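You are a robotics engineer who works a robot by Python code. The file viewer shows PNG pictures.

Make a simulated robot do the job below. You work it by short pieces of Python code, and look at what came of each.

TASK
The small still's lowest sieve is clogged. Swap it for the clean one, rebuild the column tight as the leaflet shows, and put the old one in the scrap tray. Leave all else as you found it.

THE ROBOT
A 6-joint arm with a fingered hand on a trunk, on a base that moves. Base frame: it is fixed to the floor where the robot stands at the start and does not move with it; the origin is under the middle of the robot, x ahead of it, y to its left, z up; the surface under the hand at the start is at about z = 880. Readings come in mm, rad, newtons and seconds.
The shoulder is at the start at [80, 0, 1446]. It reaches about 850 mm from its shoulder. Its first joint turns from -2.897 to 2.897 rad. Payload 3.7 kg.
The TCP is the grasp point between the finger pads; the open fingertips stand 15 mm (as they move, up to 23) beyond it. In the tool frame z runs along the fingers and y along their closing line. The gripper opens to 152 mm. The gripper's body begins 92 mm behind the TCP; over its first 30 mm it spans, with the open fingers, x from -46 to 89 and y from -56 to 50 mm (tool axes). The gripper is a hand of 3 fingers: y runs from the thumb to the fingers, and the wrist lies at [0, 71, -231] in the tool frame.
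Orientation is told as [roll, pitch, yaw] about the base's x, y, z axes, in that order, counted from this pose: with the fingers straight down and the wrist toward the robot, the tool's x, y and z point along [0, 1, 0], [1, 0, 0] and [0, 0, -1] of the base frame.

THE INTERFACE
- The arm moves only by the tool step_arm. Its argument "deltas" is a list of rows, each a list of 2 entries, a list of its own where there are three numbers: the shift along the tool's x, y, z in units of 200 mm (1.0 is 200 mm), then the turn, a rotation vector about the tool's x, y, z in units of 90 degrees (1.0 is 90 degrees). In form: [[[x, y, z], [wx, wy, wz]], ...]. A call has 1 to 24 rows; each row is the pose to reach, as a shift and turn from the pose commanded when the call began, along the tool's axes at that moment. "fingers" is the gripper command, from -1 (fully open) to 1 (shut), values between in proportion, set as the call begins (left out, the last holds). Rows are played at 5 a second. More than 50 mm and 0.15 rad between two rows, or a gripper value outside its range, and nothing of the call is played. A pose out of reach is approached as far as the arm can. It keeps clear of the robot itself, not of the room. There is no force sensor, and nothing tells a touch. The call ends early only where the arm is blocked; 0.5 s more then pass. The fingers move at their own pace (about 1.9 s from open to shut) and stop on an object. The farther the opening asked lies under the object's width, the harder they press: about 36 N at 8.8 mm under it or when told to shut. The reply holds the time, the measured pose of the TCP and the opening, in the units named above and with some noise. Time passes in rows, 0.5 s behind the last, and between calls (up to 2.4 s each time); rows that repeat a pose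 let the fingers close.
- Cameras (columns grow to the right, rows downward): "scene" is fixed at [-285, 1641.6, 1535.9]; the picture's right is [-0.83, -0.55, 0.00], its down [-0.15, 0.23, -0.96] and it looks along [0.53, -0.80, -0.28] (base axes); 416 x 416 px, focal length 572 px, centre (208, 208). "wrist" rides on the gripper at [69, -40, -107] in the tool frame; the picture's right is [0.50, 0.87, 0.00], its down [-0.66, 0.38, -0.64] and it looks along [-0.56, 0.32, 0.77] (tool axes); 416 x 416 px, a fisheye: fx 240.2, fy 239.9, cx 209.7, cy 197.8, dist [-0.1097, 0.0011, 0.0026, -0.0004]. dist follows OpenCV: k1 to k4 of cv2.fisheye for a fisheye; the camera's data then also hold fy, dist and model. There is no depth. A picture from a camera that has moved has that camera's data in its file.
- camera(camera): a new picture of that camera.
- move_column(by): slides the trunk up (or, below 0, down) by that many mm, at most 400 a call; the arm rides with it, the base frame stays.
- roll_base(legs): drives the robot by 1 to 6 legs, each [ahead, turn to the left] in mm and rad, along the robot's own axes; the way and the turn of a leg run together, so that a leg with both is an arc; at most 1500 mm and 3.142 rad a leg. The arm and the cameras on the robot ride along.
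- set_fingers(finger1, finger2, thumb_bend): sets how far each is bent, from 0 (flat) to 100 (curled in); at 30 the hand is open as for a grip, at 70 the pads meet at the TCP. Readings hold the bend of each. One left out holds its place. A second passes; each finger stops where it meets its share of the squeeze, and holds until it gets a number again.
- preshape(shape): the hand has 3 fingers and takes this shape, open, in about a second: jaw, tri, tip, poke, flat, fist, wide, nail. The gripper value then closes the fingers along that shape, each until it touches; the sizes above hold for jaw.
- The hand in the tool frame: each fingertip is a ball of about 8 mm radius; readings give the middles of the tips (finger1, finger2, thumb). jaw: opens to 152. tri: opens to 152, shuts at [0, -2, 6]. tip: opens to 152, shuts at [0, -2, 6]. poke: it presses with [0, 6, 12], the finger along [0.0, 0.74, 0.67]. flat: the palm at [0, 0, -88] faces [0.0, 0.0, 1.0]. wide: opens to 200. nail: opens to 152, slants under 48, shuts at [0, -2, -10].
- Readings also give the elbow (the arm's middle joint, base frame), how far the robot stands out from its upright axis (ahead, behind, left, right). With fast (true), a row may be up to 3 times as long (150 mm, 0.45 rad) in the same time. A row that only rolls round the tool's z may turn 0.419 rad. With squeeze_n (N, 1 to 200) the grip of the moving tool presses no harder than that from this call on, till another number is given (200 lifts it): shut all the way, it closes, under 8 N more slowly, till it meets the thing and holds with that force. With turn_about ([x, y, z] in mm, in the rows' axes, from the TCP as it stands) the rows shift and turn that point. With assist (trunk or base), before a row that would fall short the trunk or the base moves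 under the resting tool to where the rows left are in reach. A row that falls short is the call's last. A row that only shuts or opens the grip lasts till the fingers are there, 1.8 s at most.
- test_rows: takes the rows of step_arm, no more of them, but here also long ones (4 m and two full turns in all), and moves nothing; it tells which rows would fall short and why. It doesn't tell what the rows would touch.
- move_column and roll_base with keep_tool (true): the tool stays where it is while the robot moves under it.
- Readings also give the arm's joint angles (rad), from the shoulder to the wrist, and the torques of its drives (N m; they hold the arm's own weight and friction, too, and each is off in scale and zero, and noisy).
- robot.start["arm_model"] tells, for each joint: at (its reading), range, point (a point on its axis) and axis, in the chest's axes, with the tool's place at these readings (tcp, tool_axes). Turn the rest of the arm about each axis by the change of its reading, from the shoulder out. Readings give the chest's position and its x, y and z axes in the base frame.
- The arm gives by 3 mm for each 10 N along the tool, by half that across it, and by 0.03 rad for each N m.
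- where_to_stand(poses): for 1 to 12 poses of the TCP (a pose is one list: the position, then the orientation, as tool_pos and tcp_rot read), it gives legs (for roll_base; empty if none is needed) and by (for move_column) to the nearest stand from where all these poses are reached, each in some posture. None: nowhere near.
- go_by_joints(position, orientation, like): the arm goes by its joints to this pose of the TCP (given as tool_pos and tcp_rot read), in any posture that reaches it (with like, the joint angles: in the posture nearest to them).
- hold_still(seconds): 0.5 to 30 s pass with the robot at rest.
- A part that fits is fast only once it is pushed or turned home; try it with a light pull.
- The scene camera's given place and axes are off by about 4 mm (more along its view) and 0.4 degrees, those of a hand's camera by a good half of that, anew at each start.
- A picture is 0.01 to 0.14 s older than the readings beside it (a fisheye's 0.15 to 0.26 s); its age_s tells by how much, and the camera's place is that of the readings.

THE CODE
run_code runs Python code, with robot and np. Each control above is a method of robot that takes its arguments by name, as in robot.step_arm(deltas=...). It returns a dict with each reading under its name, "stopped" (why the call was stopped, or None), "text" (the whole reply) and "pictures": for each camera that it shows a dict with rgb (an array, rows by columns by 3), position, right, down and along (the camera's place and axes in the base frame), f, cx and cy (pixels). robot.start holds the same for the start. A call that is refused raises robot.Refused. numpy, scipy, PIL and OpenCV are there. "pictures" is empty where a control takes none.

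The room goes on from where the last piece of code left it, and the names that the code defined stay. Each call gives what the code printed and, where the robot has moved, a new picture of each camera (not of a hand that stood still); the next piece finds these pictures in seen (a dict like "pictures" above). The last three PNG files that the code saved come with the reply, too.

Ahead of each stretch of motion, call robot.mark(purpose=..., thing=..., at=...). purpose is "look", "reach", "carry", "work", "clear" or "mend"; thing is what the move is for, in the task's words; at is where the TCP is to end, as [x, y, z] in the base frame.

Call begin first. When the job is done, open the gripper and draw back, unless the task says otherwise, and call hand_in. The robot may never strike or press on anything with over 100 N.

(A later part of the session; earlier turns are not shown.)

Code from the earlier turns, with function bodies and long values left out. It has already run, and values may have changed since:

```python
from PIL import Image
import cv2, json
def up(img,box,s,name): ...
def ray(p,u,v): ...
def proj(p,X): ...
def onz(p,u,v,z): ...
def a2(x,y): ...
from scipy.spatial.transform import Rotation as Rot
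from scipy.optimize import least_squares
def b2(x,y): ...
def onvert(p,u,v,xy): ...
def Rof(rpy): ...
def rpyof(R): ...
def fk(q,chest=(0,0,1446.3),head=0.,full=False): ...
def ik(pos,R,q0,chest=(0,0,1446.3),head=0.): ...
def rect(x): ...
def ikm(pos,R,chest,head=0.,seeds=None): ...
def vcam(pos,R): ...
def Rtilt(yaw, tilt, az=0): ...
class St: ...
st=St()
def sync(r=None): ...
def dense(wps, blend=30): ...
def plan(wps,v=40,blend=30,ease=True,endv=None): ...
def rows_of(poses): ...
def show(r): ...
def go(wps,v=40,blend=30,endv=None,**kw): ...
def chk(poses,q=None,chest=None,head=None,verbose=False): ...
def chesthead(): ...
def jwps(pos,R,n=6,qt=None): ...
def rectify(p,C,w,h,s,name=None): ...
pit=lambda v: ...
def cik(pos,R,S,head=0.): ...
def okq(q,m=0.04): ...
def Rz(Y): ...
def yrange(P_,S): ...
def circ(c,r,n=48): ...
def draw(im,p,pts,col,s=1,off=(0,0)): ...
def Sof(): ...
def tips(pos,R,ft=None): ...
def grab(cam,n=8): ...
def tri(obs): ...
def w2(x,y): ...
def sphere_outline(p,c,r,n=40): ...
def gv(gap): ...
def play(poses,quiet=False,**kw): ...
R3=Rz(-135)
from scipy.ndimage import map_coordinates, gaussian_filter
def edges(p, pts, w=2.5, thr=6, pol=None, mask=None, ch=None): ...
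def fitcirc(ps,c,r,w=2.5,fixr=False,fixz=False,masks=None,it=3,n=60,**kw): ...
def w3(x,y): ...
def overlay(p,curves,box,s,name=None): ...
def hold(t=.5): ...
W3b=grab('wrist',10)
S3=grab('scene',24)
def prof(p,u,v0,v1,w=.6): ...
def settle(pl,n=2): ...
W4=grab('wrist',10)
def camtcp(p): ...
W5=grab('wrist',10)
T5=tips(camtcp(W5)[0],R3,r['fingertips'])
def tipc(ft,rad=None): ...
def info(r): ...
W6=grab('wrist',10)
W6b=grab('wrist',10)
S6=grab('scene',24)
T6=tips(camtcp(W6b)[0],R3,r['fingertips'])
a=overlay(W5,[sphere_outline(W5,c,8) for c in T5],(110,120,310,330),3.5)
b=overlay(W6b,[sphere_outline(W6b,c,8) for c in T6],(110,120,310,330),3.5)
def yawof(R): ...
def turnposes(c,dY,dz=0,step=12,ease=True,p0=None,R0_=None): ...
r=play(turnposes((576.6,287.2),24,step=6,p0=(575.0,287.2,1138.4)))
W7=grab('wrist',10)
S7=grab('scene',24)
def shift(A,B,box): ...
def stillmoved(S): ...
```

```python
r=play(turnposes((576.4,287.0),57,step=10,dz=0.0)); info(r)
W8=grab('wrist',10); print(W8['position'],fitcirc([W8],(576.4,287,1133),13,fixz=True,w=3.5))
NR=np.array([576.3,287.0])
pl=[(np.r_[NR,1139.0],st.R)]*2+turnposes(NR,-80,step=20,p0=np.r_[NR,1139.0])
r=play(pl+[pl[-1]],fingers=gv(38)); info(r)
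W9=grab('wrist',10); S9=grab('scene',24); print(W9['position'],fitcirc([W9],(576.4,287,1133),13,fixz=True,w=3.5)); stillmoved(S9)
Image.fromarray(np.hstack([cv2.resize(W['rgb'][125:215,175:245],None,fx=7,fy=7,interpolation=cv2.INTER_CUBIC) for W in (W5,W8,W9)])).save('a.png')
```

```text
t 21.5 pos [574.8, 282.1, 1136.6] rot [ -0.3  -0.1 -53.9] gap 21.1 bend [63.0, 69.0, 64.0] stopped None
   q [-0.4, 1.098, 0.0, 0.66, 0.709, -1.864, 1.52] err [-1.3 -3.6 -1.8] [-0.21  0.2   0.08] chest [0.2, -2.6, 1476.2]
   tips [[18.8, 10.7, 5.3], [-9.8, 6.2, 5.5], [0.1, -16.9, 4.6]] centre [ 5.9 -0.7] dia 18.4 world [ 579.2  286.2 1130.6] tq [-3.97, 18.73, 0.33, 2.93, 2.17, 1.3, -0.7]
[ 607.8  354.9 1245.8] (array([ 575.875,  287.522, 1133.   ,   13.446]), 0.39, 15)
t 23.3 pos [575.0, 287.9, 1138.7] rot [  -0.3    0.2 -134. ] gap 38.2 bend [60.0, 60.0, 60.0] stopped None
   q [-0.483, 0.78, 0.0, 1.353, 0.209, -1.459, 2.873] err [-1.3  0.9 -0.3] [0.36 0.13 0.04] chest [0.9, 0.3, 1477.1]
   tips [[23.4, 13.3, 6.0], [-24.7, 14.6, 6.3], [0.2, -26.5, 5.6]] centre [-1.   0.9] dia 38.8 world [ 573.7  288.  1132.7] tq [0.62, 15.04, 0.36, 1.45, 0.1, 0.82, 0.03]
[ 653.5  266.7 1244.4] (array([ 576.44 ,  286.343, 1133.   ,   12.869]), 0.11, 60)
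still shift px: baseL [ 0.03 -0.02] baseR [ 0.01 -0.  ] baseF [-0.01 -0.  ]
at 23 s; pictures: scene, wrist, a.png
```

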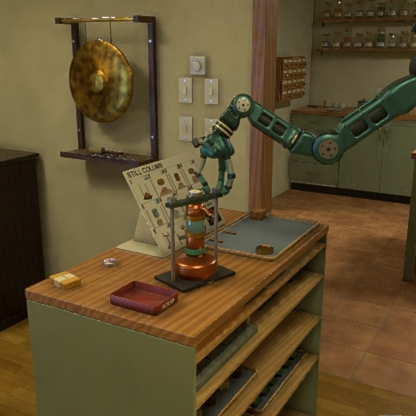

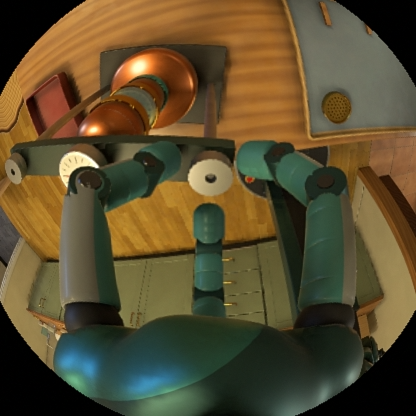

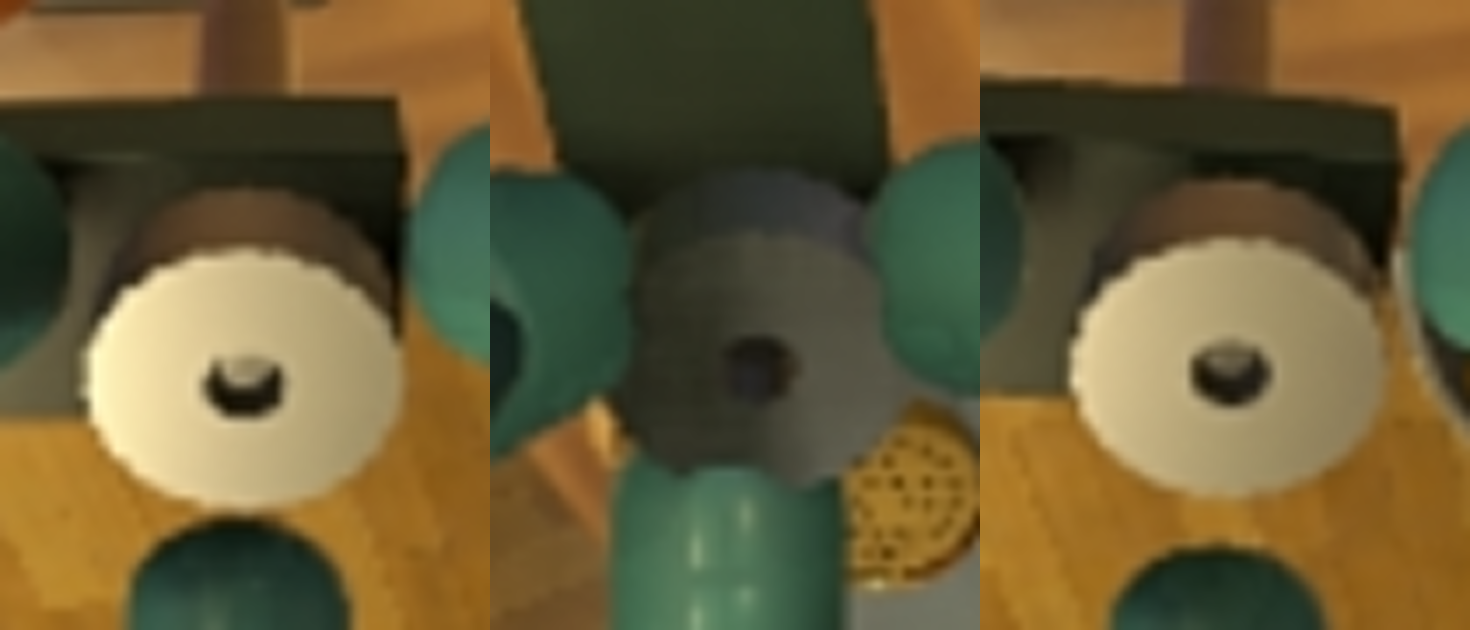

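```python
NL=np.array([616.6,447.0]); ZB=1123.3
def fitline(p,A,B,w=3,n=40,it=2,**kw):
    # horizontal 3D segment A-B; returns refined end points (moved sideways only)
    A=np.array(A,float);B=np.array(B,float)
    for k in range(it):
        d=(B-A)/np.linalg.norm(B-A); nn=np.array([-d[1],d[0],0]); t=np.linspace(0,1,n); pts=A+np.outer(t,B-A)
        i,uv,nr,m=edges(p,pts,w if k==0 else 1.5,**kw)
        f=lambda x:((proj(p,pts[i]+np.outer(x[0]+x[1]*t[i],nn))-uv)*nr).sum(1)
        s=least_squares(f,[0,0],loss='cauchy',f_scale=.2); A=A+nn*s.x[0]; B=B+nn*(s.x[0]+s.x[1])
    return A,B,np.median(np.abs(s.fun)),len(i)
def barframe():
    u=(NL-NR)/np.linalg.norm(NL-NR); return np.r_[u,0],np.array([u[1],-u[0],0])  # along, toward the far side
def nutrise(p,N=None,sg=1,verbose=True):
    N=NR if N is None else N; u,n=barframe(); u=u*sg; c,res,k=fitcirc([p],(*N,1133),13,fixz=True,w=3.5)
    o=np.r_[c[:2],ZB]; zb=np.array([0,0,-11.])
    A,B,e1,k1=fitline(p,o+n*16+zb-u*12,o+n*16+zb+u*45,w=3.5,thr=10)
    C,D,e2,k2=fitline(p,o-n*16+u*16,o-n*16+u*34,w=3.5,thr=10)
    dist=lambda A,B: np.cross((B-A)/np.linalg.norm(B-A),o-A)[2]
    uu=(B-A)/np.linalg.norm(B-A); M=(C+D)/2
    d1=dist(A,B); d2=np.cross(uu,o-M)[2]
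    if verbose: print('nut',c.round(2),'far lower edge',round(d1,2),'near top edge',round(d2,2),'sum',round(d1+d2,2),'width',round(d1-d2,2),round(e1,2),round(e2,2),k1,k2,'az',round(np.degrees(np.arctan2(uu[1],uu[0])),2))
    return c,d1,d2,(A,B,C,D)
for W in (W3b,W4,W5,W9): c,d1,d2,L=nutrise(W)
overlay(W9,[np.linspace(L[0],L[1],20),np.linspace(L[2],L[3],20),circ(c[:3],c[3])],(110,110,260,215),7,'a.png')
```

```text
nut [ 575.18  287.96 1133.     13.01] far lower edge 16.49 near top edge -16.26 sum 0.23 width 32.75 0.12 0.09 38 40 az 76.38
nut [ 576.43  287.07 1133.     12.78] far lower edge 16.22 near top edge -18.12 sum -1.9 width 34.34 0.16 0.03 40 3 az 75.8
nut [ 576.05  288.05 1133.     12.97] far lower edge 16.56 near top edge -16.56 sum -0.0 width 33.12 0.19 0.0 40 2 az 75.91
numpy/_core/fromnumeric.py:3860: RuntimeWarning: Mean of empty slice.
  return _methods._mean(a, axis=axis, dtype=dtype,
numpy/_core/_methods.py:144: RuntimeWarning: invalid value encountered in scalar divide
  ret = ret.dtype.type(ret / rcount)
nut [ 576.44  286.34 1133.     12.87] far lower edge 15.85 near top edge -17.98 sum -2.13 width 33.83 0.15 nan 40 0 az 71.2
at 23 s; pictures: a.png
```

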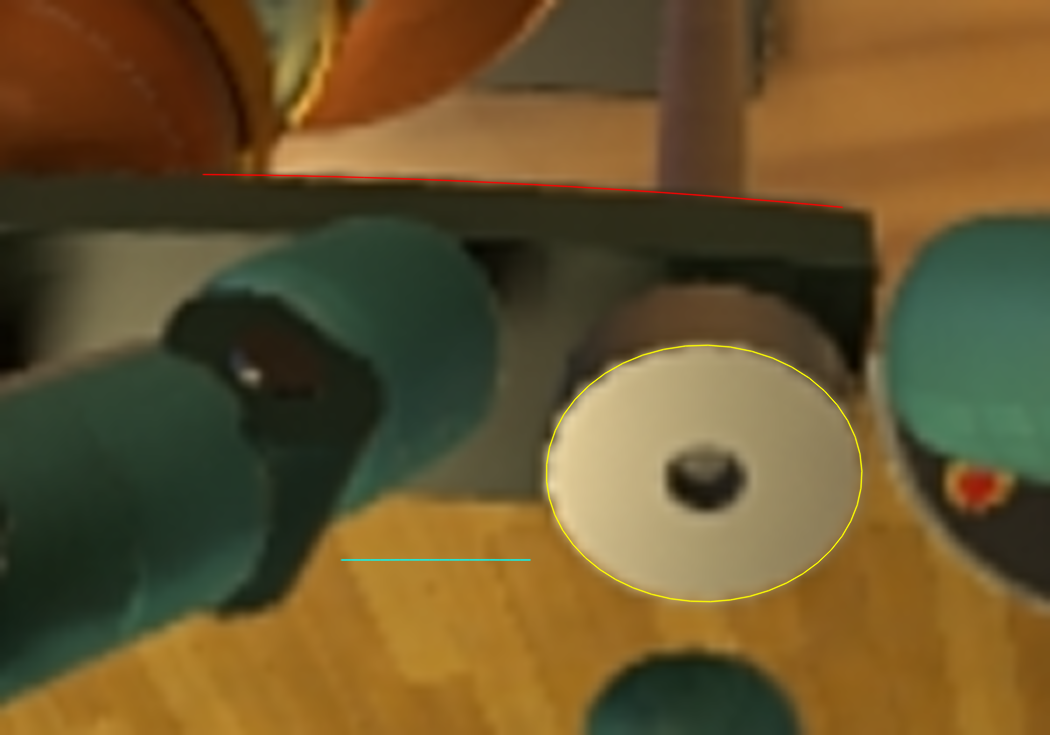

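```python
def stroke(N,Y0,Y1,z,sq=12,step=15,dz=0,verbose=True):
    # at yaw Y0 over N: grip, turn to Y1
    p=np.r_[N,z]; pl=[(st.pos.copy(),st.R.copy())]+turnposes(N,Y1-Y0,step=step,dz=dz,p0=p,R0_=Rz(Y0))
    r=play(pl,quiet=not verbose,fingers=1,squeeze_n=sq)
    if verbose: info(r)
    return r
def back(N,Y1,Y0,z,gap=36,verbose=False,extra=0):
    p=np.r_[N,z]; pl=[(st.pos.copy(),st.R.copy())]+turnposes(N,Y0-Y1,step=22,p0=p,R0_=Rz(Y1))
    return play(settle(pl,extra),quiet=not verbose,fingers=gv(gap))
chk(turnposes(NR,92,p0=np.r_[NR,1139],R0_=Rz(-137)))
r=stroke(NR,-134,-47,1138.8)
Wa=grab('wrist',6)
r=back(NR,-47,-137,1139,verbose=True)
up(Wa['rgb'],(110,60,310,230),5,'a.png')
```

```text
worst 0.0 margin 0.14 dq 0.23 end q [-0.41  1.2   0.    0.43  0.67 -1.86  1.32]
t 25.7 pos [573.9, 282.2, 1136.3] rot [ -0.2   0.  -46.9] gap 23.0 bend [63.0, 68.0, 64.0] stopped None
   q [-0.405, 1.171, 0.0, 0.499, 0.682, -1.873, 1.365] err [-2.4 -4.8 -2.5] [-0.12  0.13  0.13] chest [-0.6, -1.5, 1477.3]
   tips [[19.5, 10.8, 6.1], [-12.2, 6.6, 5.9], [0.1, -17.4, 4.9]] centre [4.8 0.2] dia 20.3 world [ 577.5  285.3 1130.3] tq [-3.6, 19.28, 0.56, 2.32, 2.05, 0.85, -0.56]
t 28.4 pos [574.1, 286.1, 1138.1] rot [   0.1    0.3 -137.3] gap 36.9 bend [60.0, 60.0, 60.0] stopped None
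   q [-0.496, 0.77, 0.0, 1.372, 0.161, -1.457, 2.93] err [-2.2 -0.9 -0.9] [ 0.15 -0.25 -0.34] chest [-0.6, 0.2, 1477.0]
at 28 s; pictures: scene, wrist, a.png
```

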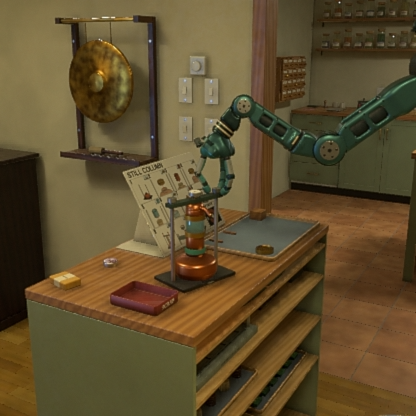

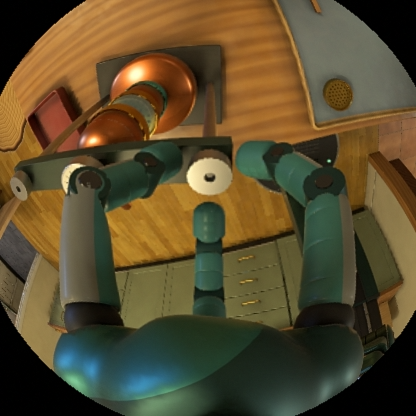

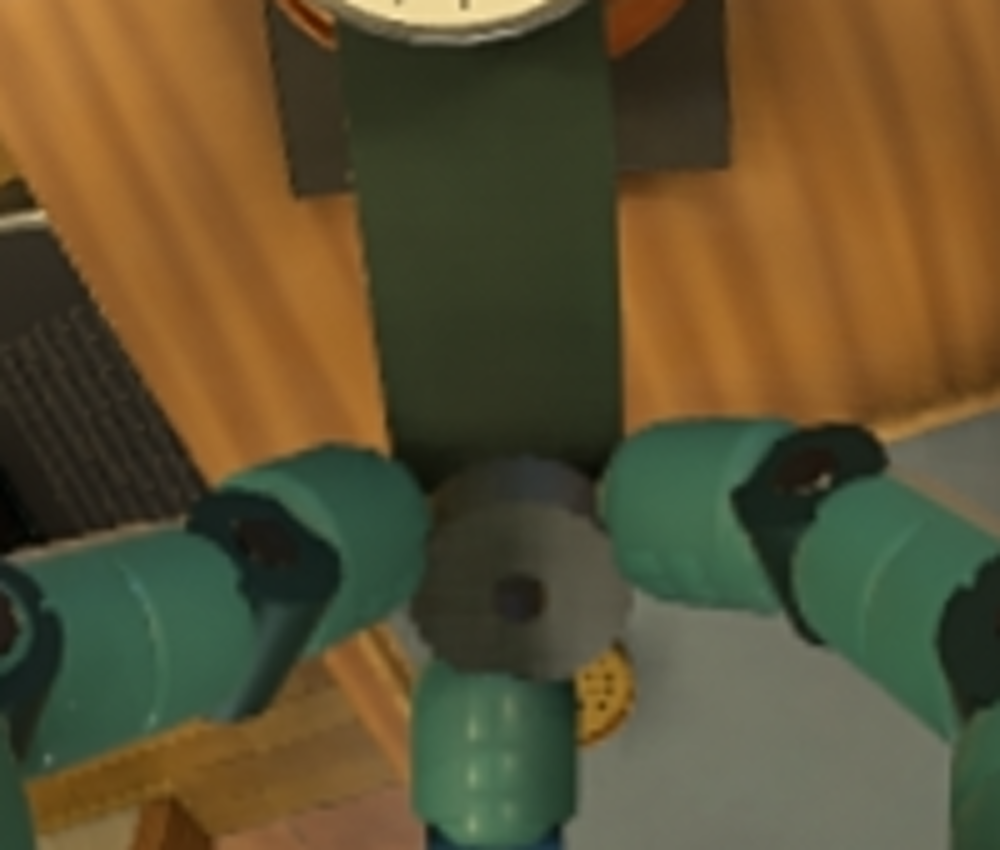

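```python
W10=grab('wrist',8)
NR=np.array([578.6,286.2])
pl=[(np.r_[NR+[1.0,0.3],1139.5],Rz(-137))]*2
pl=pl+[pl[-1]]+turnposes(NR,90,step=15,p0=np.r_[NR,1139.5],R0_=Rz(-137))
r=play(pl,fingers=1,squeeze_n=12); info(r)
Wb=grab('wrist',6)
r=back(NR,-47,-137,1139.5,verbose=True,extra=1)
W11=grab('wrist',8)
Image.fromarray(np.hstack([cv2.resize(W['rgb'][125:215,175:245],None,fx=6,fy=6,interpolation=cv2.INTER_CUBIC) for W in (W5,W10,W11)])).save('a.png')
up(Wb['rgb'],(110,60,310,230),5,'b.png')
for W in (W5,W9,W10,W11): c,d1,d2,L=nutrise(W)
```

```text
t 30.9 pos [578.6, 284.3, 1138.3] rot [ -0.1   0.3 -46.9] gap 21.4 bend [64.0, 66.0, 64.0] stopped None
   q [-0.403, 1.192, 0.0, 0.456, 0.684, -1.855, 1.351] err [ 0.  -1.9 -1.2] [0.13 0.28 0.08] chest [0.2, -1.1, 1477.7]
   tips [[16.6, 10.7, 6.2], [-14.2, 8.4, 6.7], [0.5, -17.5, 6.5]] centre [1.9 0.4] dia 19.9 world [ 580.2  285.3 1132.3] tq [-1.37, 18.83, 0.12, 1.42, 1.46, 0.49, -0.41]
t 33.6 pos [578.6, 286.2, 1139.5] rot [   0.    -0.1 -137.2] gap 36.0 bend [61.0, 60.0, 60.0] stopped None
   q [-0.49, 0.785, 0.0, 1.346, 0.166, -1.452, 2.925] err [0. 0. 0.] [-0.08  0.08 -0.22] chest [0.2, -0.2, 1477.6]
nut [ 576.05  288.06 1133.     12.97] far lower edge 16.58 near top edge -16.67 sum -0.1 width 33.25 0.15 0.02 40 3 az 75.89
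nut [ 576.44  286.33 1133.     12.87] far lower edge 15.89 near top edge -18.3 sum -2.41 width 34.18 0.15 nan 40 0 az 71.26
nut [ 578.36  285.96 1133.     13.31] far lower edge 13.0 near top edge -14.78 sum -1.78 width 27.77 0.11 0.11 30 16 az 75.05
nut [ 576.17  287.21 1133.     13.12] far lower edge 16.78 near top edge -16.73 sum 0.05 width 33.52 0.17 nan 38 0 az 75.0
at 34 s; pictures: scene, wrist, a.png, b.png
```

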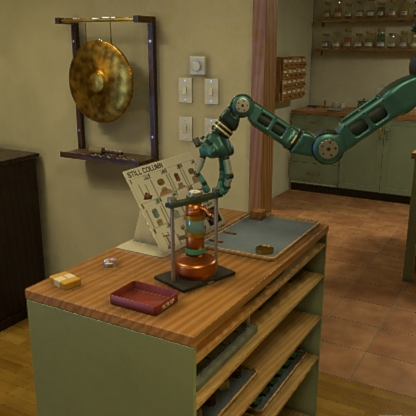

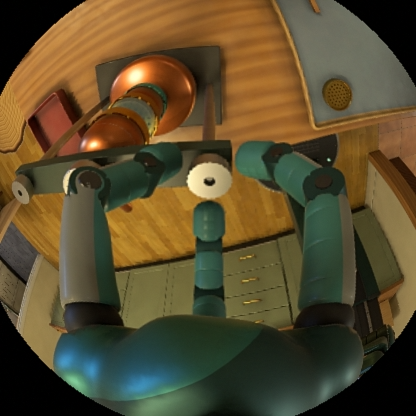

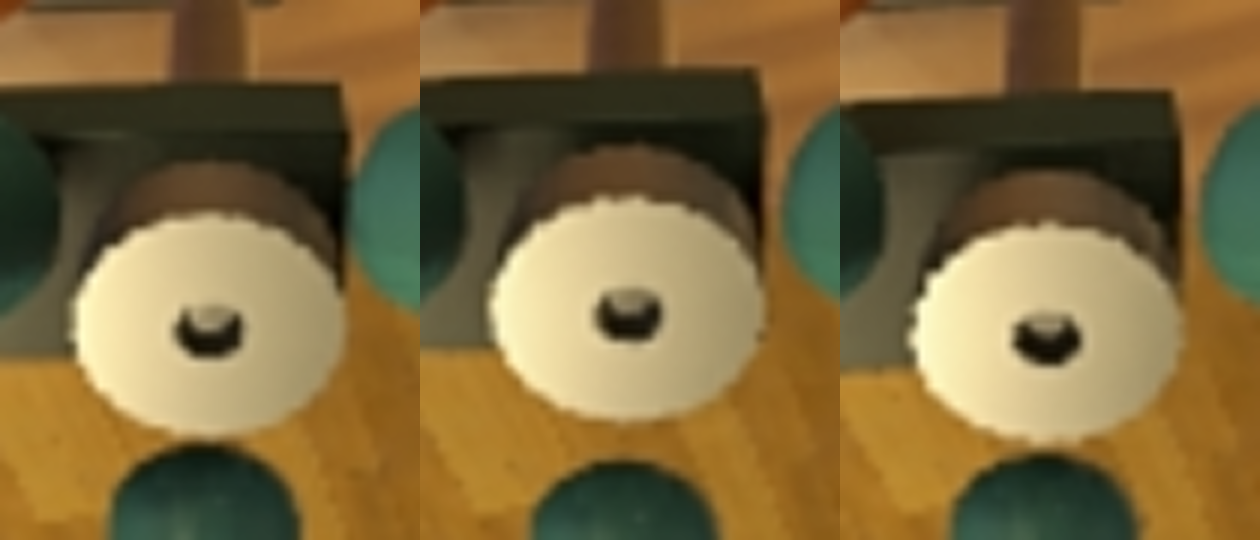

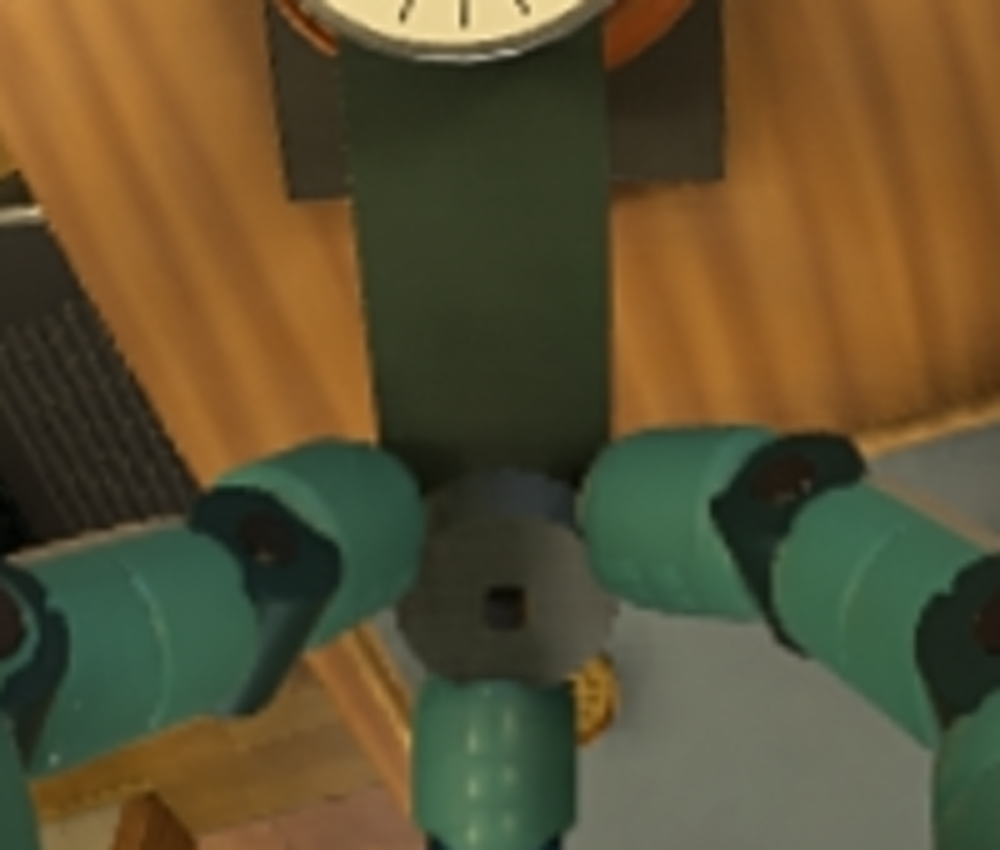

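```python
NR=np.array([579.3,286.0]); turned=258
def unscrew(N,Y0,Y1,z,dz=2.5,sq=12):
    p=np.r_[N,z]; pl=[(st.pos.copy(),st.R.copy())]+turnposes(N,Y1-Y0,step=15,dz=dz,p0=p,R0_=Rz(Y0))
    r=play(pl,quiet=True,fingers=1,squeeze_n=sq); e=np.array(r['tool_pos'])-st.pos; c,rad=tipc(r['fingertips'])
    print('t',r['t'],'z',r['tool_pos'][2],'err',e.round(1),'yawerr',round(np.degrees(r['tcp_rot'][2])-Y1,2),'c',c.round(1),'dia',round(2*rad,1),'tipz',np.array(r['fingertips'])[:,2],'tq',r['joint torques'])
    return r,e
for k in range(3):
    r,e=unscrew(NR,-137,-47,1139.5); turned+=90
    Wb=grab('wrist',4)
    if e[2]>-1.0: print('free?'); break
    r=back(NR,-47,-137,1139.5,extra=1 if k==2 else 0)
W12=grab('wrist',8); print(turned)
Image.fromarray(np.hstack([cv2.resize(W['rgb'][125:215,175:245],None,fx=6,fy=6,interpolation=cv2.INTER_CUBIC) for W in (W5,W11,W12)])).save('a.png')
c,d1,d2,L=nutrise(W12)
```

```text
t 36.0 z 1141.0 err [-1.1 -0.6 -1. ] yawerr 0.25 c [ 1.2 -0. ] dia 20.8 tipz [5.9 6.1 5.4] tq [-0.96, 19.84, 0.6, 2.12, 1.32, 0.38, -0.3]
Traceback (most recent call last):
  File "code29", line 12, in <module>
    r=back(NR,-47,-137,1139.5,extra=1 if k==2 else 0)
  File "code27", line 10, in back
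    return play(settle(pl,extra),quiet=not verbose,fingers=gv(gap))
  File "code14", line 7, in play
    r=_play(poses,quiet,**kw); FT.append((r['bend'],r['fingertips'],r['finger_gap'])); LOG.append((st.pos.copy(),st.R.copy(),{k:v for k,v in r.items() if k not in('pictures','text')},{k:v for k,v in r['pictures'].get('wrist',{}).items() if k!='rgb'})); return r
  File "code6", line 45, in play
    r=robot.step_arm(deltas=rows_of(ch),**kw); st.r=r; st.pos,st.R=ch[-1][0].copy(),ch[-1][1].copy(); i+=len(ch)
Refused: row 2 steps farther than a row can; nothing moved
at 36 s; pictures: scene, wrist
```

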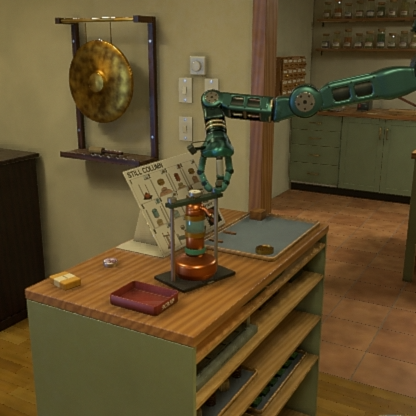

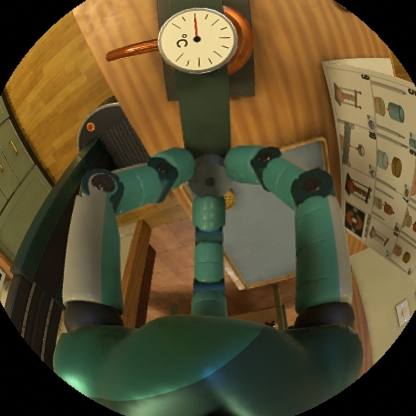

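```python
Wc=grab('wrist',10); Sc=grab('scene',24)
Image.fromarray(np.hstack([cv2.resize(W['rgb'][125:215,170:250],None,fx=6,fy=6,interpolation=cv2.INTER_CUBIC) for W in (W8,Wa,Wc)])).save('a.png')
up(Sc['rgb'],(190,165,240,210),20,'b.png'); stillmoved(Sc)
```

```text
still shift px: baseL [ 0.03 -0.  ] baseR [-0.05 -0.02] baseF [-0.02 -0.  ]
at 36 s; pictures: a.png, b.png
```

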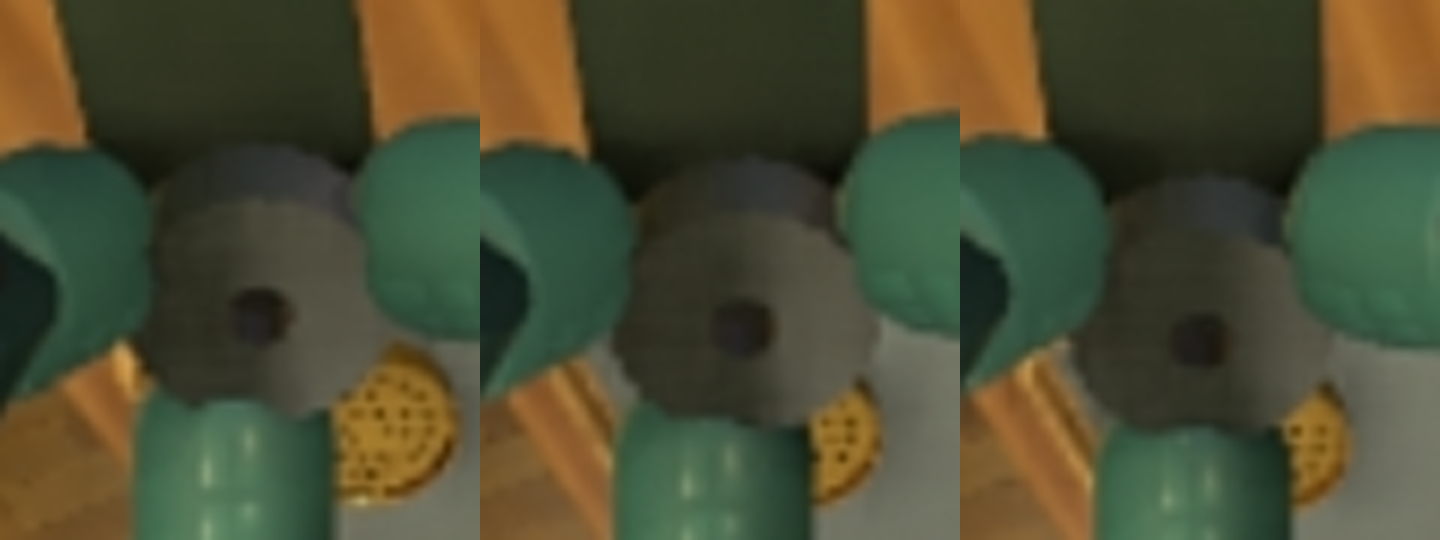

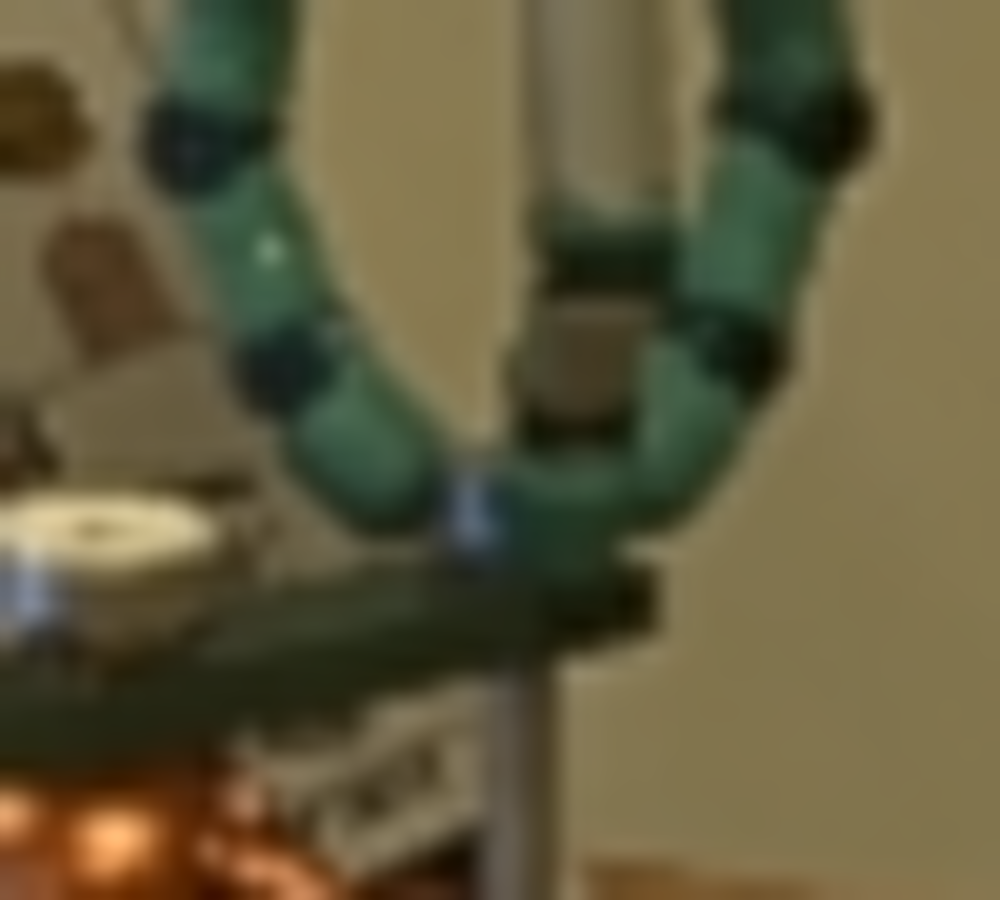

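```python
def back(N,Y1,Y0,z,gap=36,verbose=False,extra=0):
    p=np.r_[N,z]; pl=[(p,st.R.copy())]*(1 if np.linalg.norm(p-st.pos)<.5 else 2)+turnposes(N,Y0-Y1,step=22,p0=p,R0_=Rz(Y1))
    return play(settle(pl,extra),quiet=not verbose,fingers=gv(gap))
r=back(NR,-47,-137,1139.8,extra=1,verbose=True)
W12=grab('wrist',10); print(turned)
def nutrise(p,N=None,sg=1,z0=1136):
    N=NR if N is None else N; u,n=barframe(); u=u*sg; c,res,k=fitcirc([p],(*N,z0),12.5,fixz=True,w=4.5)
    o=np.r_[c[:2],ZB]; zb=np.array([0,0,-11.])
    A,B,e1,k1=fitline(p,o+n*14.5+zb-u*10,o+n*14.5+zb+u*45,w=4.5,thr=10)
    uu=(B-A)/np.linalg.norm(B-A); d1=np.cross(uu,o-A)[2]
    print('nut',c.round(2),res,'far lower edge',round(d1,2),round(e1,2),k1,'az',round(np.degrees(np.arctan2(uu[1],uu[0])),2))
    return c,d1
for W in (W3b,W4,W5,W9,W10,W11,W12): nutrise(W)
Image.fromarray(np.hstack([cv2.resize(W['rgb'][125:215,175:245],None,fx=6,fy=6,interpolation=cv2.INTER_CUBIC) for W in (W5,W11,W12)])).save('a.png')
```

```text
t 38.2 pos [577.9, 285.3, 1140.0] rot [  -0.1   -0.1 -137.1] gap 37.4 bend [61.0, 60.0, 60.0] stopped None
   q [-0.49, 0.785, 0.0, 1.344, 0.166, -1.452, 2.922] err [-1.4 -0.7  0.2] [-0.04  0.12 -0.11] chest [1.1, 0.5, 1477.7]
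348
nut [ 576.87  287.56 1136.     12.74] 0.12 far lower edge 14.77 0.18 38 az 76.38
nut [ 578.45  286.55 1136.     12.44] 0.1 far lower edge 14.15 0.13 39 az 75.74
nut [ 578.1   287.49 1136.     12.62] 0.19 far lower edge 14.45 0.19 40 az 75.94
nut [ 578.51  285.8  1136.     12.52] 0.1 far lower edge 13.77 0.14 40 az 71.28
nut [ 577.64  288.41 1136.     12.63] 0.1 far lower edge 14.24 0.17 40 az 74.9
nut [ 578.26  286.55 1136.     12.77] 0.11 far lower edge 14.62 0.19 38 az 75.09
nut [ 578.53  286.4  1136.     12.61] 0.15 far lower edge 14.46 0.22 36 az 75.8
at 38 s; pictures: scene, wrist, a.png
```

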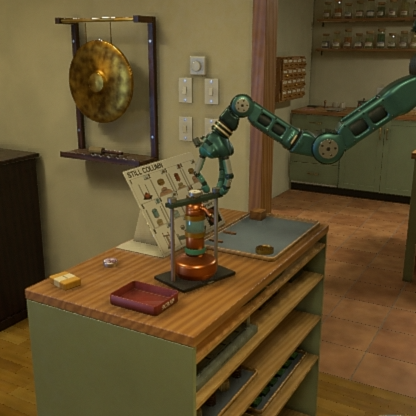

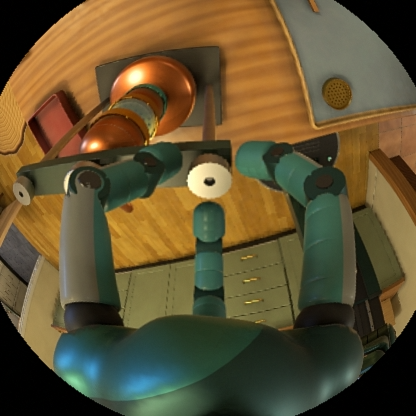

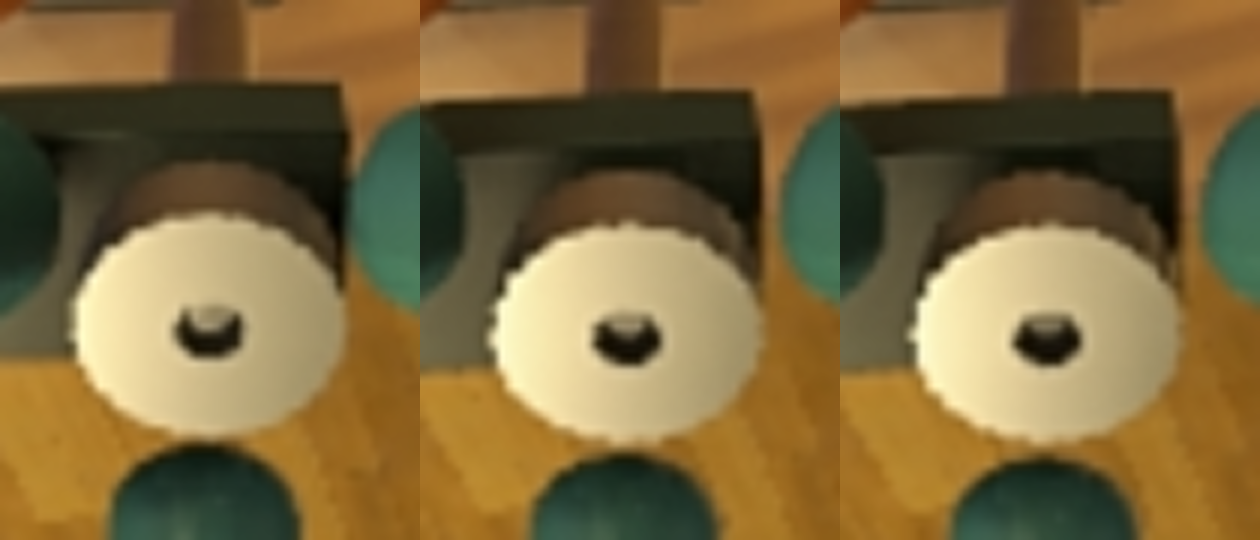

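```python
def relnut(p,N=None,zn=1136):
    N=NR if N is None else N
    d,res,k=fitcirc([p],(598.5,365.5,1139),16.0,fixz=True,w=5,it=1)
    d,res,k=fitcirc([p],d[:3],16.0,fixr=True,w=2,it=3,pol=1) if False else fitcirc([p],d[:3],16.0,fixr=True,w=2.5,it=3,thr=25)
    b,r2_,k2=fitcirc([p],(*N,zn),2.9,fixz=True,fixr=True,w=3.5,thr=3,n=30)
    o=np.array(p['position']); v=b[:3]-o
    ts=np.linspace(.8,1.2,4001); X=o+np.outer(ts,v); j=np.argmin(np.abs(np.linalg.norm(X[:,:2]-d[:2],axis=1)-82))
    print('dial',d.round(2),res,k,'bore',b[:2].round(2),r2_,k2,'nut top - dial',round(X[j,2]-d[2],2)); return d,b
ims=[]
for W in (W8,Wa,Wb,Wc):
    d,b=relnut(W); ims.append(overlay(W,[circ(d[:3],d[3]),circ(b[:3],b[3])],(150,0,260,210),3.3))
Image.fromarray(np.hstack(ims)).save('a.png')
```

```text
dial [ 598.71  363.27 1146.36   16.  ] 0.24 44 bore [578.7  285.93] 0.11 17 nut top - dial -13.49
dial [ 595.55  364.27 1144.53   16.  ] 0.23 48 bore [577.8  285.16] 0.22 28 nut top - dial -9.82
dial [ 596.71  363.7  1145.23   16.  ] 0.34 52 bore [577.92 284.02] 0.18 22 nut top - dial -9.42
dial [ 596.71  363.69 1145.22   16.  ] 0.35 52 bore [577.94 284.02] 0.14 21 nut top - dial -9.42
at 38 s; pictures: a.png
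```

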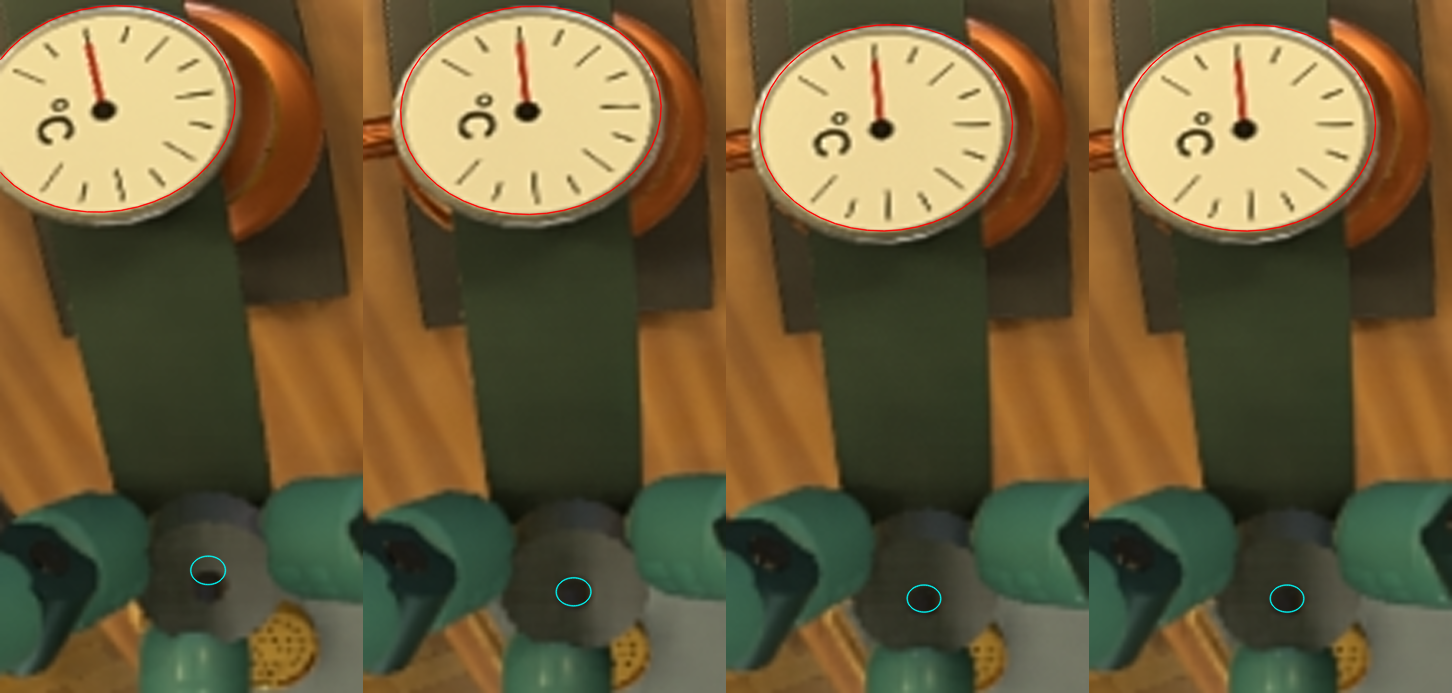

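```python
def bore(p,c0=(210,180),R=9):
    g=gaussian_filter(p['f64'].mean(2),1.0); yy,xx=np.mgrid[:416,:416]; m=(xx-c0[0])**2+(yy-c0[1])**2<R*R
    gg=gaussian_filter(g,1.5)-gaussian_filter(g,4); k=np.argmin(np.where(m,gg,1e9)); y,x=np.unravel_index(k,g.shape)
    for it in range(3):
        d2=((xx-x)/1.15)**2+(yy-y)**2; ring=(d2>6.0**2)&(d2<8.5**2); A=np.stack([np.ones(ring.sum()),xx[ring]-x,yy[ring]-y],-1); co=np.linalg.lstsq(A,g[ring],rcond=None)[0]
        ins=d2<6**2; bg=co[0]+co[1]*(xx-x)+co[2]*(yy-y); w=np.clip((bg-g)/bg,0,None)*ins; w=np.minimum(w,.7*w.max()); w=np.clip(w-.25*w.max(),0,None); x=(w*xx).sum()/w.sum(); y=(w*yy).sum()/w.sum()
    return x,y
def relnut(p,L=82):
    d,res,k=fitcirc([p],(597,364,1145),16.0,fixr=True,w=4.5,it=4,thr=25)
    uv=bore(p); o=np.array(p['position']); v=ray(p,*uv)
    X=o+np.outer(np.linspace(110,170,6001),v); j=np.argmin(np.abs(np.linalg.norm(X[:,:2]-d[:2],axis=1)-L))
    return X[j,2]-d[2],np.round(uv,1),res
for W in (W8,Wa,Wc): print(relnut(W))
hist=[]
for k in range(5):
    r,e=unscrew(NR,-137,-47,1140.0); turned+=90
    Wd=grab('wrist',5); h=relnut(Wd); print(turned,h); hist.append((turned,h[0]))
    if h[0]>-9.4+(turned-348)/360*1.25+1.2: print('free?'); break
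    r=back(NR,-47,-137,1140.0,extra=1 if k==4 else 0)
W13=grab('wrist',8)
Image.fromarray(np.hstack([cv2.resize(W['rgb'][125:215,175:245],None,fx=6,fy=6,interpolation=cv2.INTER_CUBIC) for W in (W5,W12,W13)])).save('a.png')
```

```text
(np.float64(-9.27065245953304), array([213.2, 177. ]), 0.27)
(np.float64(-9.583427471934328), array([213.9, 179.1]), 0.25)
(np.float64(-8.774880142241727), array([210. , 181.5]), 0.21)
t 41.3 z 1139.3 err [-0.6 -0.8 -3.2] yawerr 0.19 c [ 0.3 -0.4] dia 20.1 tipz [5.6 6.5 5.9] tq [1.15, 21.46, 0.27, 2.0, 1.07, 0.18, -0.15]
438 (np.float64(-9.39545391517322), array([210.7, 182. ]), 0.3)
t 45.9 z 1139.9 err [-1.8 -0.9 -2.6] yawerr 0.3 c [1.1 0.4] dia 20.7 tipz [5.8 6.2 5.5] tq [-1.18, 19.74, 0.55, 2.24, 1.23, 0.15, 0.0]
528 (np.float64(-8.754385923101154), array([210.8, 181.8]), 0.34)
t 50.7 z 1138.7 err [-1.2 -0.3 -3.8] yawerr 0.36 c [1.3 0.4] dia 21.3 tipz [6.3 6.7 4.5] tq [-1.15, 21.06, -0.03, 2.4, 1.24, 0.02, -0.06]
618 (np.float64(-8.482460289112623), array([210.4, 182.8]), 0.31)
t 55.3 z 1140.3 err [ 0.1 -0.4 -2.2] yawerr 0.07 c [0.6 1.4] dia 20.6 tipz [6.1 6.4 5.7] tq [-1.06, 19.97, 0.33, 2.59, 1.14, 0.35, -0.3]
708 (np.float64(-8.177048079423457), array([210.5, 182.3]), 0.29)
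t 59.9 z 1141.3 err [-0.8 -0.4 -1.2] yawerr 0.25 c [0.8 0.5] dia 19.8 tipz [7.3 5.7 5.4] tq [-0.93, 20.17, 0.16, 1.93, 1.58, -0.06, -0.05]
798 (np.float64(-7.774100114144403), array([210.3, 182.7]), 0.29)
at 62 s; pictures: scene, wrist, a.png
```

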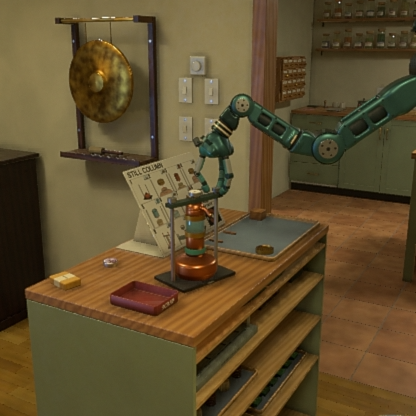

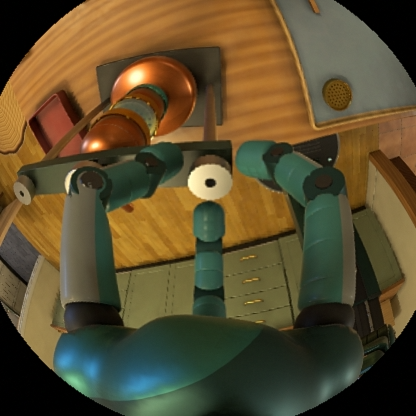

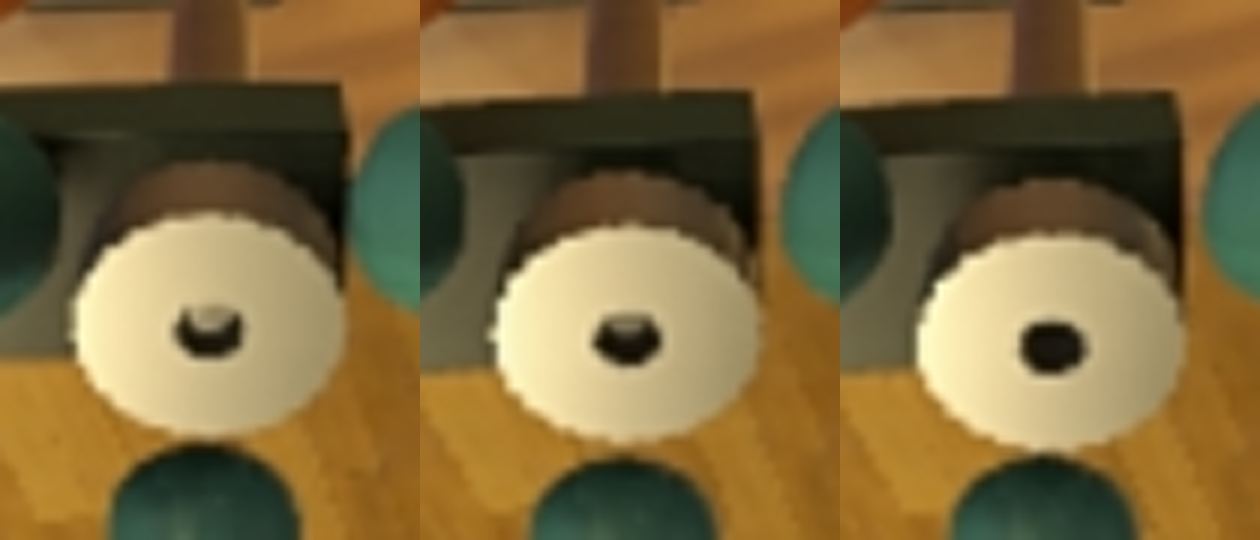

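```python
zs=1140.6
for k in range(6):
    r,e=unscrew(NR,-137,-47,zs,dz=2.4); turned+=90
    Wd=grab('wrist',5); h=relnut(Wd); print(turned,h); prev=hist[-1][1]; hist.append((turned,h[0]))
    if h[0]>prev+1.1: print('free?'); break
    zs+=0.3
    r=back(NR,-47,-137,zs,extra=1 if k==5 else 0)
W13=grab('wrist',8); Sd=grab('scene',16)
up(W13['rgb'],(140,110,280,230),6,'a.png'); up(Sd['rgb'],(190,165,240,210),16,'b.png')
```

```text
t 64.8 z 1140.2 err [-2.   0.  -2.8] yawerr -0.1 c [1.3 1.3] dia 19.7 tipz [6.2 6.4 6.2] tq [0.57, 20.01, 0.41, 1.77, 0.96, 0.15, -0.16]
888 (np.float64(-7.234477118335462), array([211.1, 183.2]), 0.21)
t 69.7 z 1141.9 err [ 0.2 -0.1 -1.4] yawerr 0.25 c [ 0.2 -0.1] dia 20.0 tipz [6.6 6.9 6.3] tq [0.41, 19.31, 0.33, 2.46, 0.72, 0.2, -0.22]
978 (np.float64(-7.981290137730184), array([209.9, 182.9]), 0.23)
t 74.3 z 1141.1 err [-0.7 -0.9 -2.5] yawerr 0.3 c [ 0.7 -0.1] dia 19.6 tipz [7.2 5.5 6. ] tq [-0.69, 19.91, 0.13, 2.44, 1.12, -0.09, 0.01]
1068 (np.float64(-6.804904049247398), array([209.3, 183. ]), 0.28)
free?
at 74 s; pictures: scene, wrist, a.png, b.png
```

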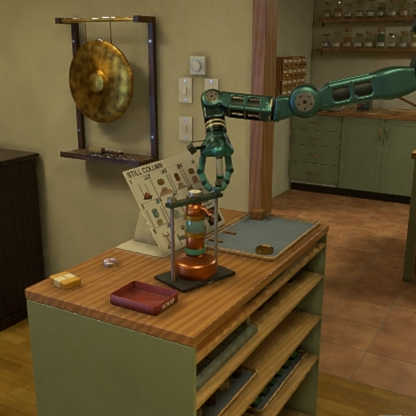

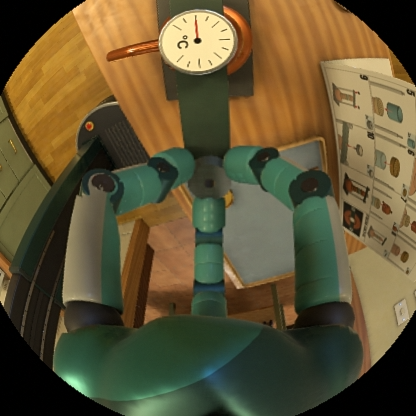

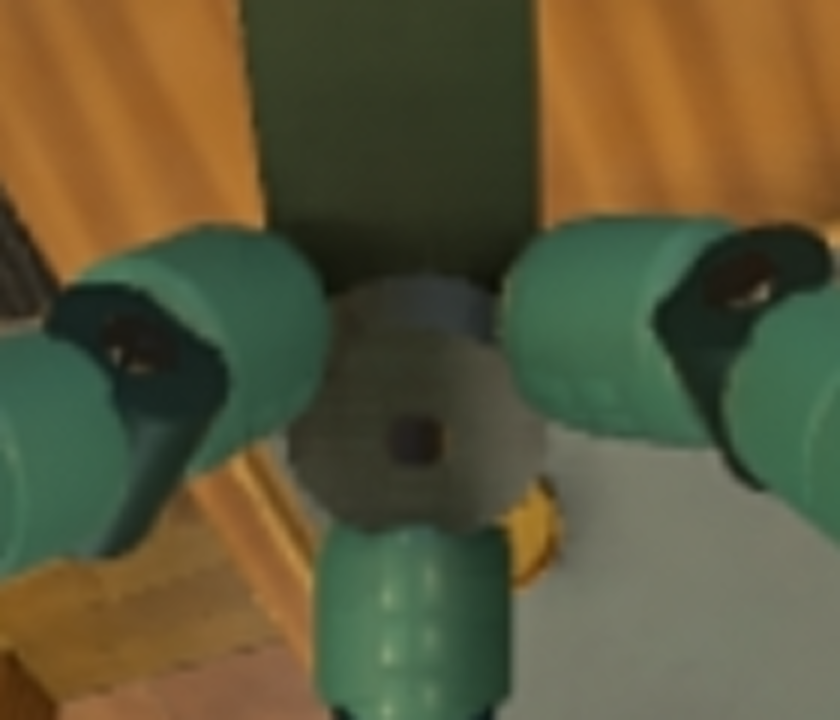

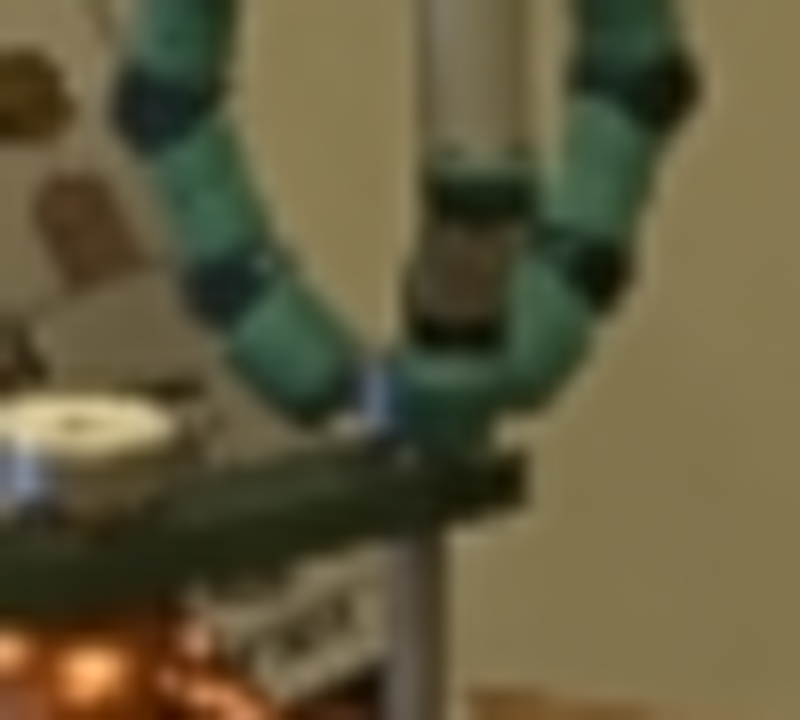

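```python
zs+=0.3
r=back(NR,-47,-137,zs)
for k in range(8):
    r,e=unscrew(NR,-137,-47,zs,dz=2.6); turned+=90
    Wd=grab('wrist',5); h=relnut(Wd); hist.append((turned,h[0])); ex=h[0]-(-9.9+turned/360); print(turned,h,'excess',round(ex,2))
    if ex>1.2 or (ex>0.7 and e[2]>-0.8): print('free?'); break
    zs+=0.25
    if k<7: r=back(NR,-47,-137,zs)
W13=grab('wrist',8); Sd=grab('scene',16)
up(W13['rgb'],(140,110,280,230),6,'a.png'); up(Sd['rgb'],(190,165,240,210),16,'b.png')
```

```text
t 79.5 z 1141.6 err [-0.4 -0.2 -2.5] yawerr 0.19 c [0.  0.6] dia 21.3 tipz [6.1 6.1 6. ] tq [-0.47, 19.38, 0.0, 2.09, 0.86, -0.03, 0.0]
1158 (np.float64(-6.870748395982446), array([209.5, 182.5]), 0.24) excess -0.19
t 84.4 z 1141.1 err [-2.5 -1.1 -3.2] yawerr 0.02 c [1.4 1.1] dia 20.2 tipz [6.2 6.1 5.8] tq [0.09, 20.81, 0.39, 2.46, 0.75, 0.43, -0.23]
1248 (np.float64(-6.67443408360873), array([210.9, 182.6]), 0.29) excess -0.24
t 88.9 z 1142.7 err [-1.3 -1.  -1.9] yawerr 0.36 c [0.3 0. ] dia 19.9 tipz [6.  5.8 5.1] tq [-1.72, 20.48, 0.34, 2.16, 1.52, 0.24, -0.29]
1338 (np.float64(-6.810484011540211), array([209.6, 181.7]), 0.27) excess -0.63
t 94.0 z 1141.4 err [-0.7 -0.6 -3.4] yawerr 0.07 c [-0.1  0.3] dia 20.4 tipz [6.2 5.1 6.5] tq [-0.68, 19.94, 0.39, 2.14, 1.3, 0.02, -0.17]
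1428 (np.float64(-6.1136909764113625), array([209.5, 182.2]), 0.23) excess -0.18
t 98.8 z 1142.3 err [-1.1  0.4 -2.8] yawerr 0.25 c [0.6 0.7] dia 20.8 tipz [5.6 5.1 5.6] tq [-0.84, 20.5, 0.64, 2.1, 1.26, 0.02, -0.05]
1518 (np.float64(-5.866136585120785), array([210. , 183.2]), 0.31) excess -0.18
t 103.7 z 1144.5 err [ 0.1  1.2 -0.8] yawerr 0.48 c [0.9 0.1] dia 20.1 tipz [6.1 5.  5.8] tq [0.5, 17.43, 0.46, 2.02, 0.65, 0.08, -0.02]
1608 (np.float64(-4.519144201085055), array([209.5, 182.3]), 0.29) excess 0.91
t 108.6 z 1145.6 err [-0.1  0.1  0. ] yawerr 0.19 c [0.1 0.1] dia 19.4 tipz [5.8 6.5 6. ] tq [0.15, 17.66, 0.11, 1.86, 0.65, -0.26, 0.01]
1698 (np.float64(-3.8298426017145175), array([209.9, 183.7]), 0.2) excess 1.35
free?
at 109 s; pictures: scene, wrist, a.png, b.png
```

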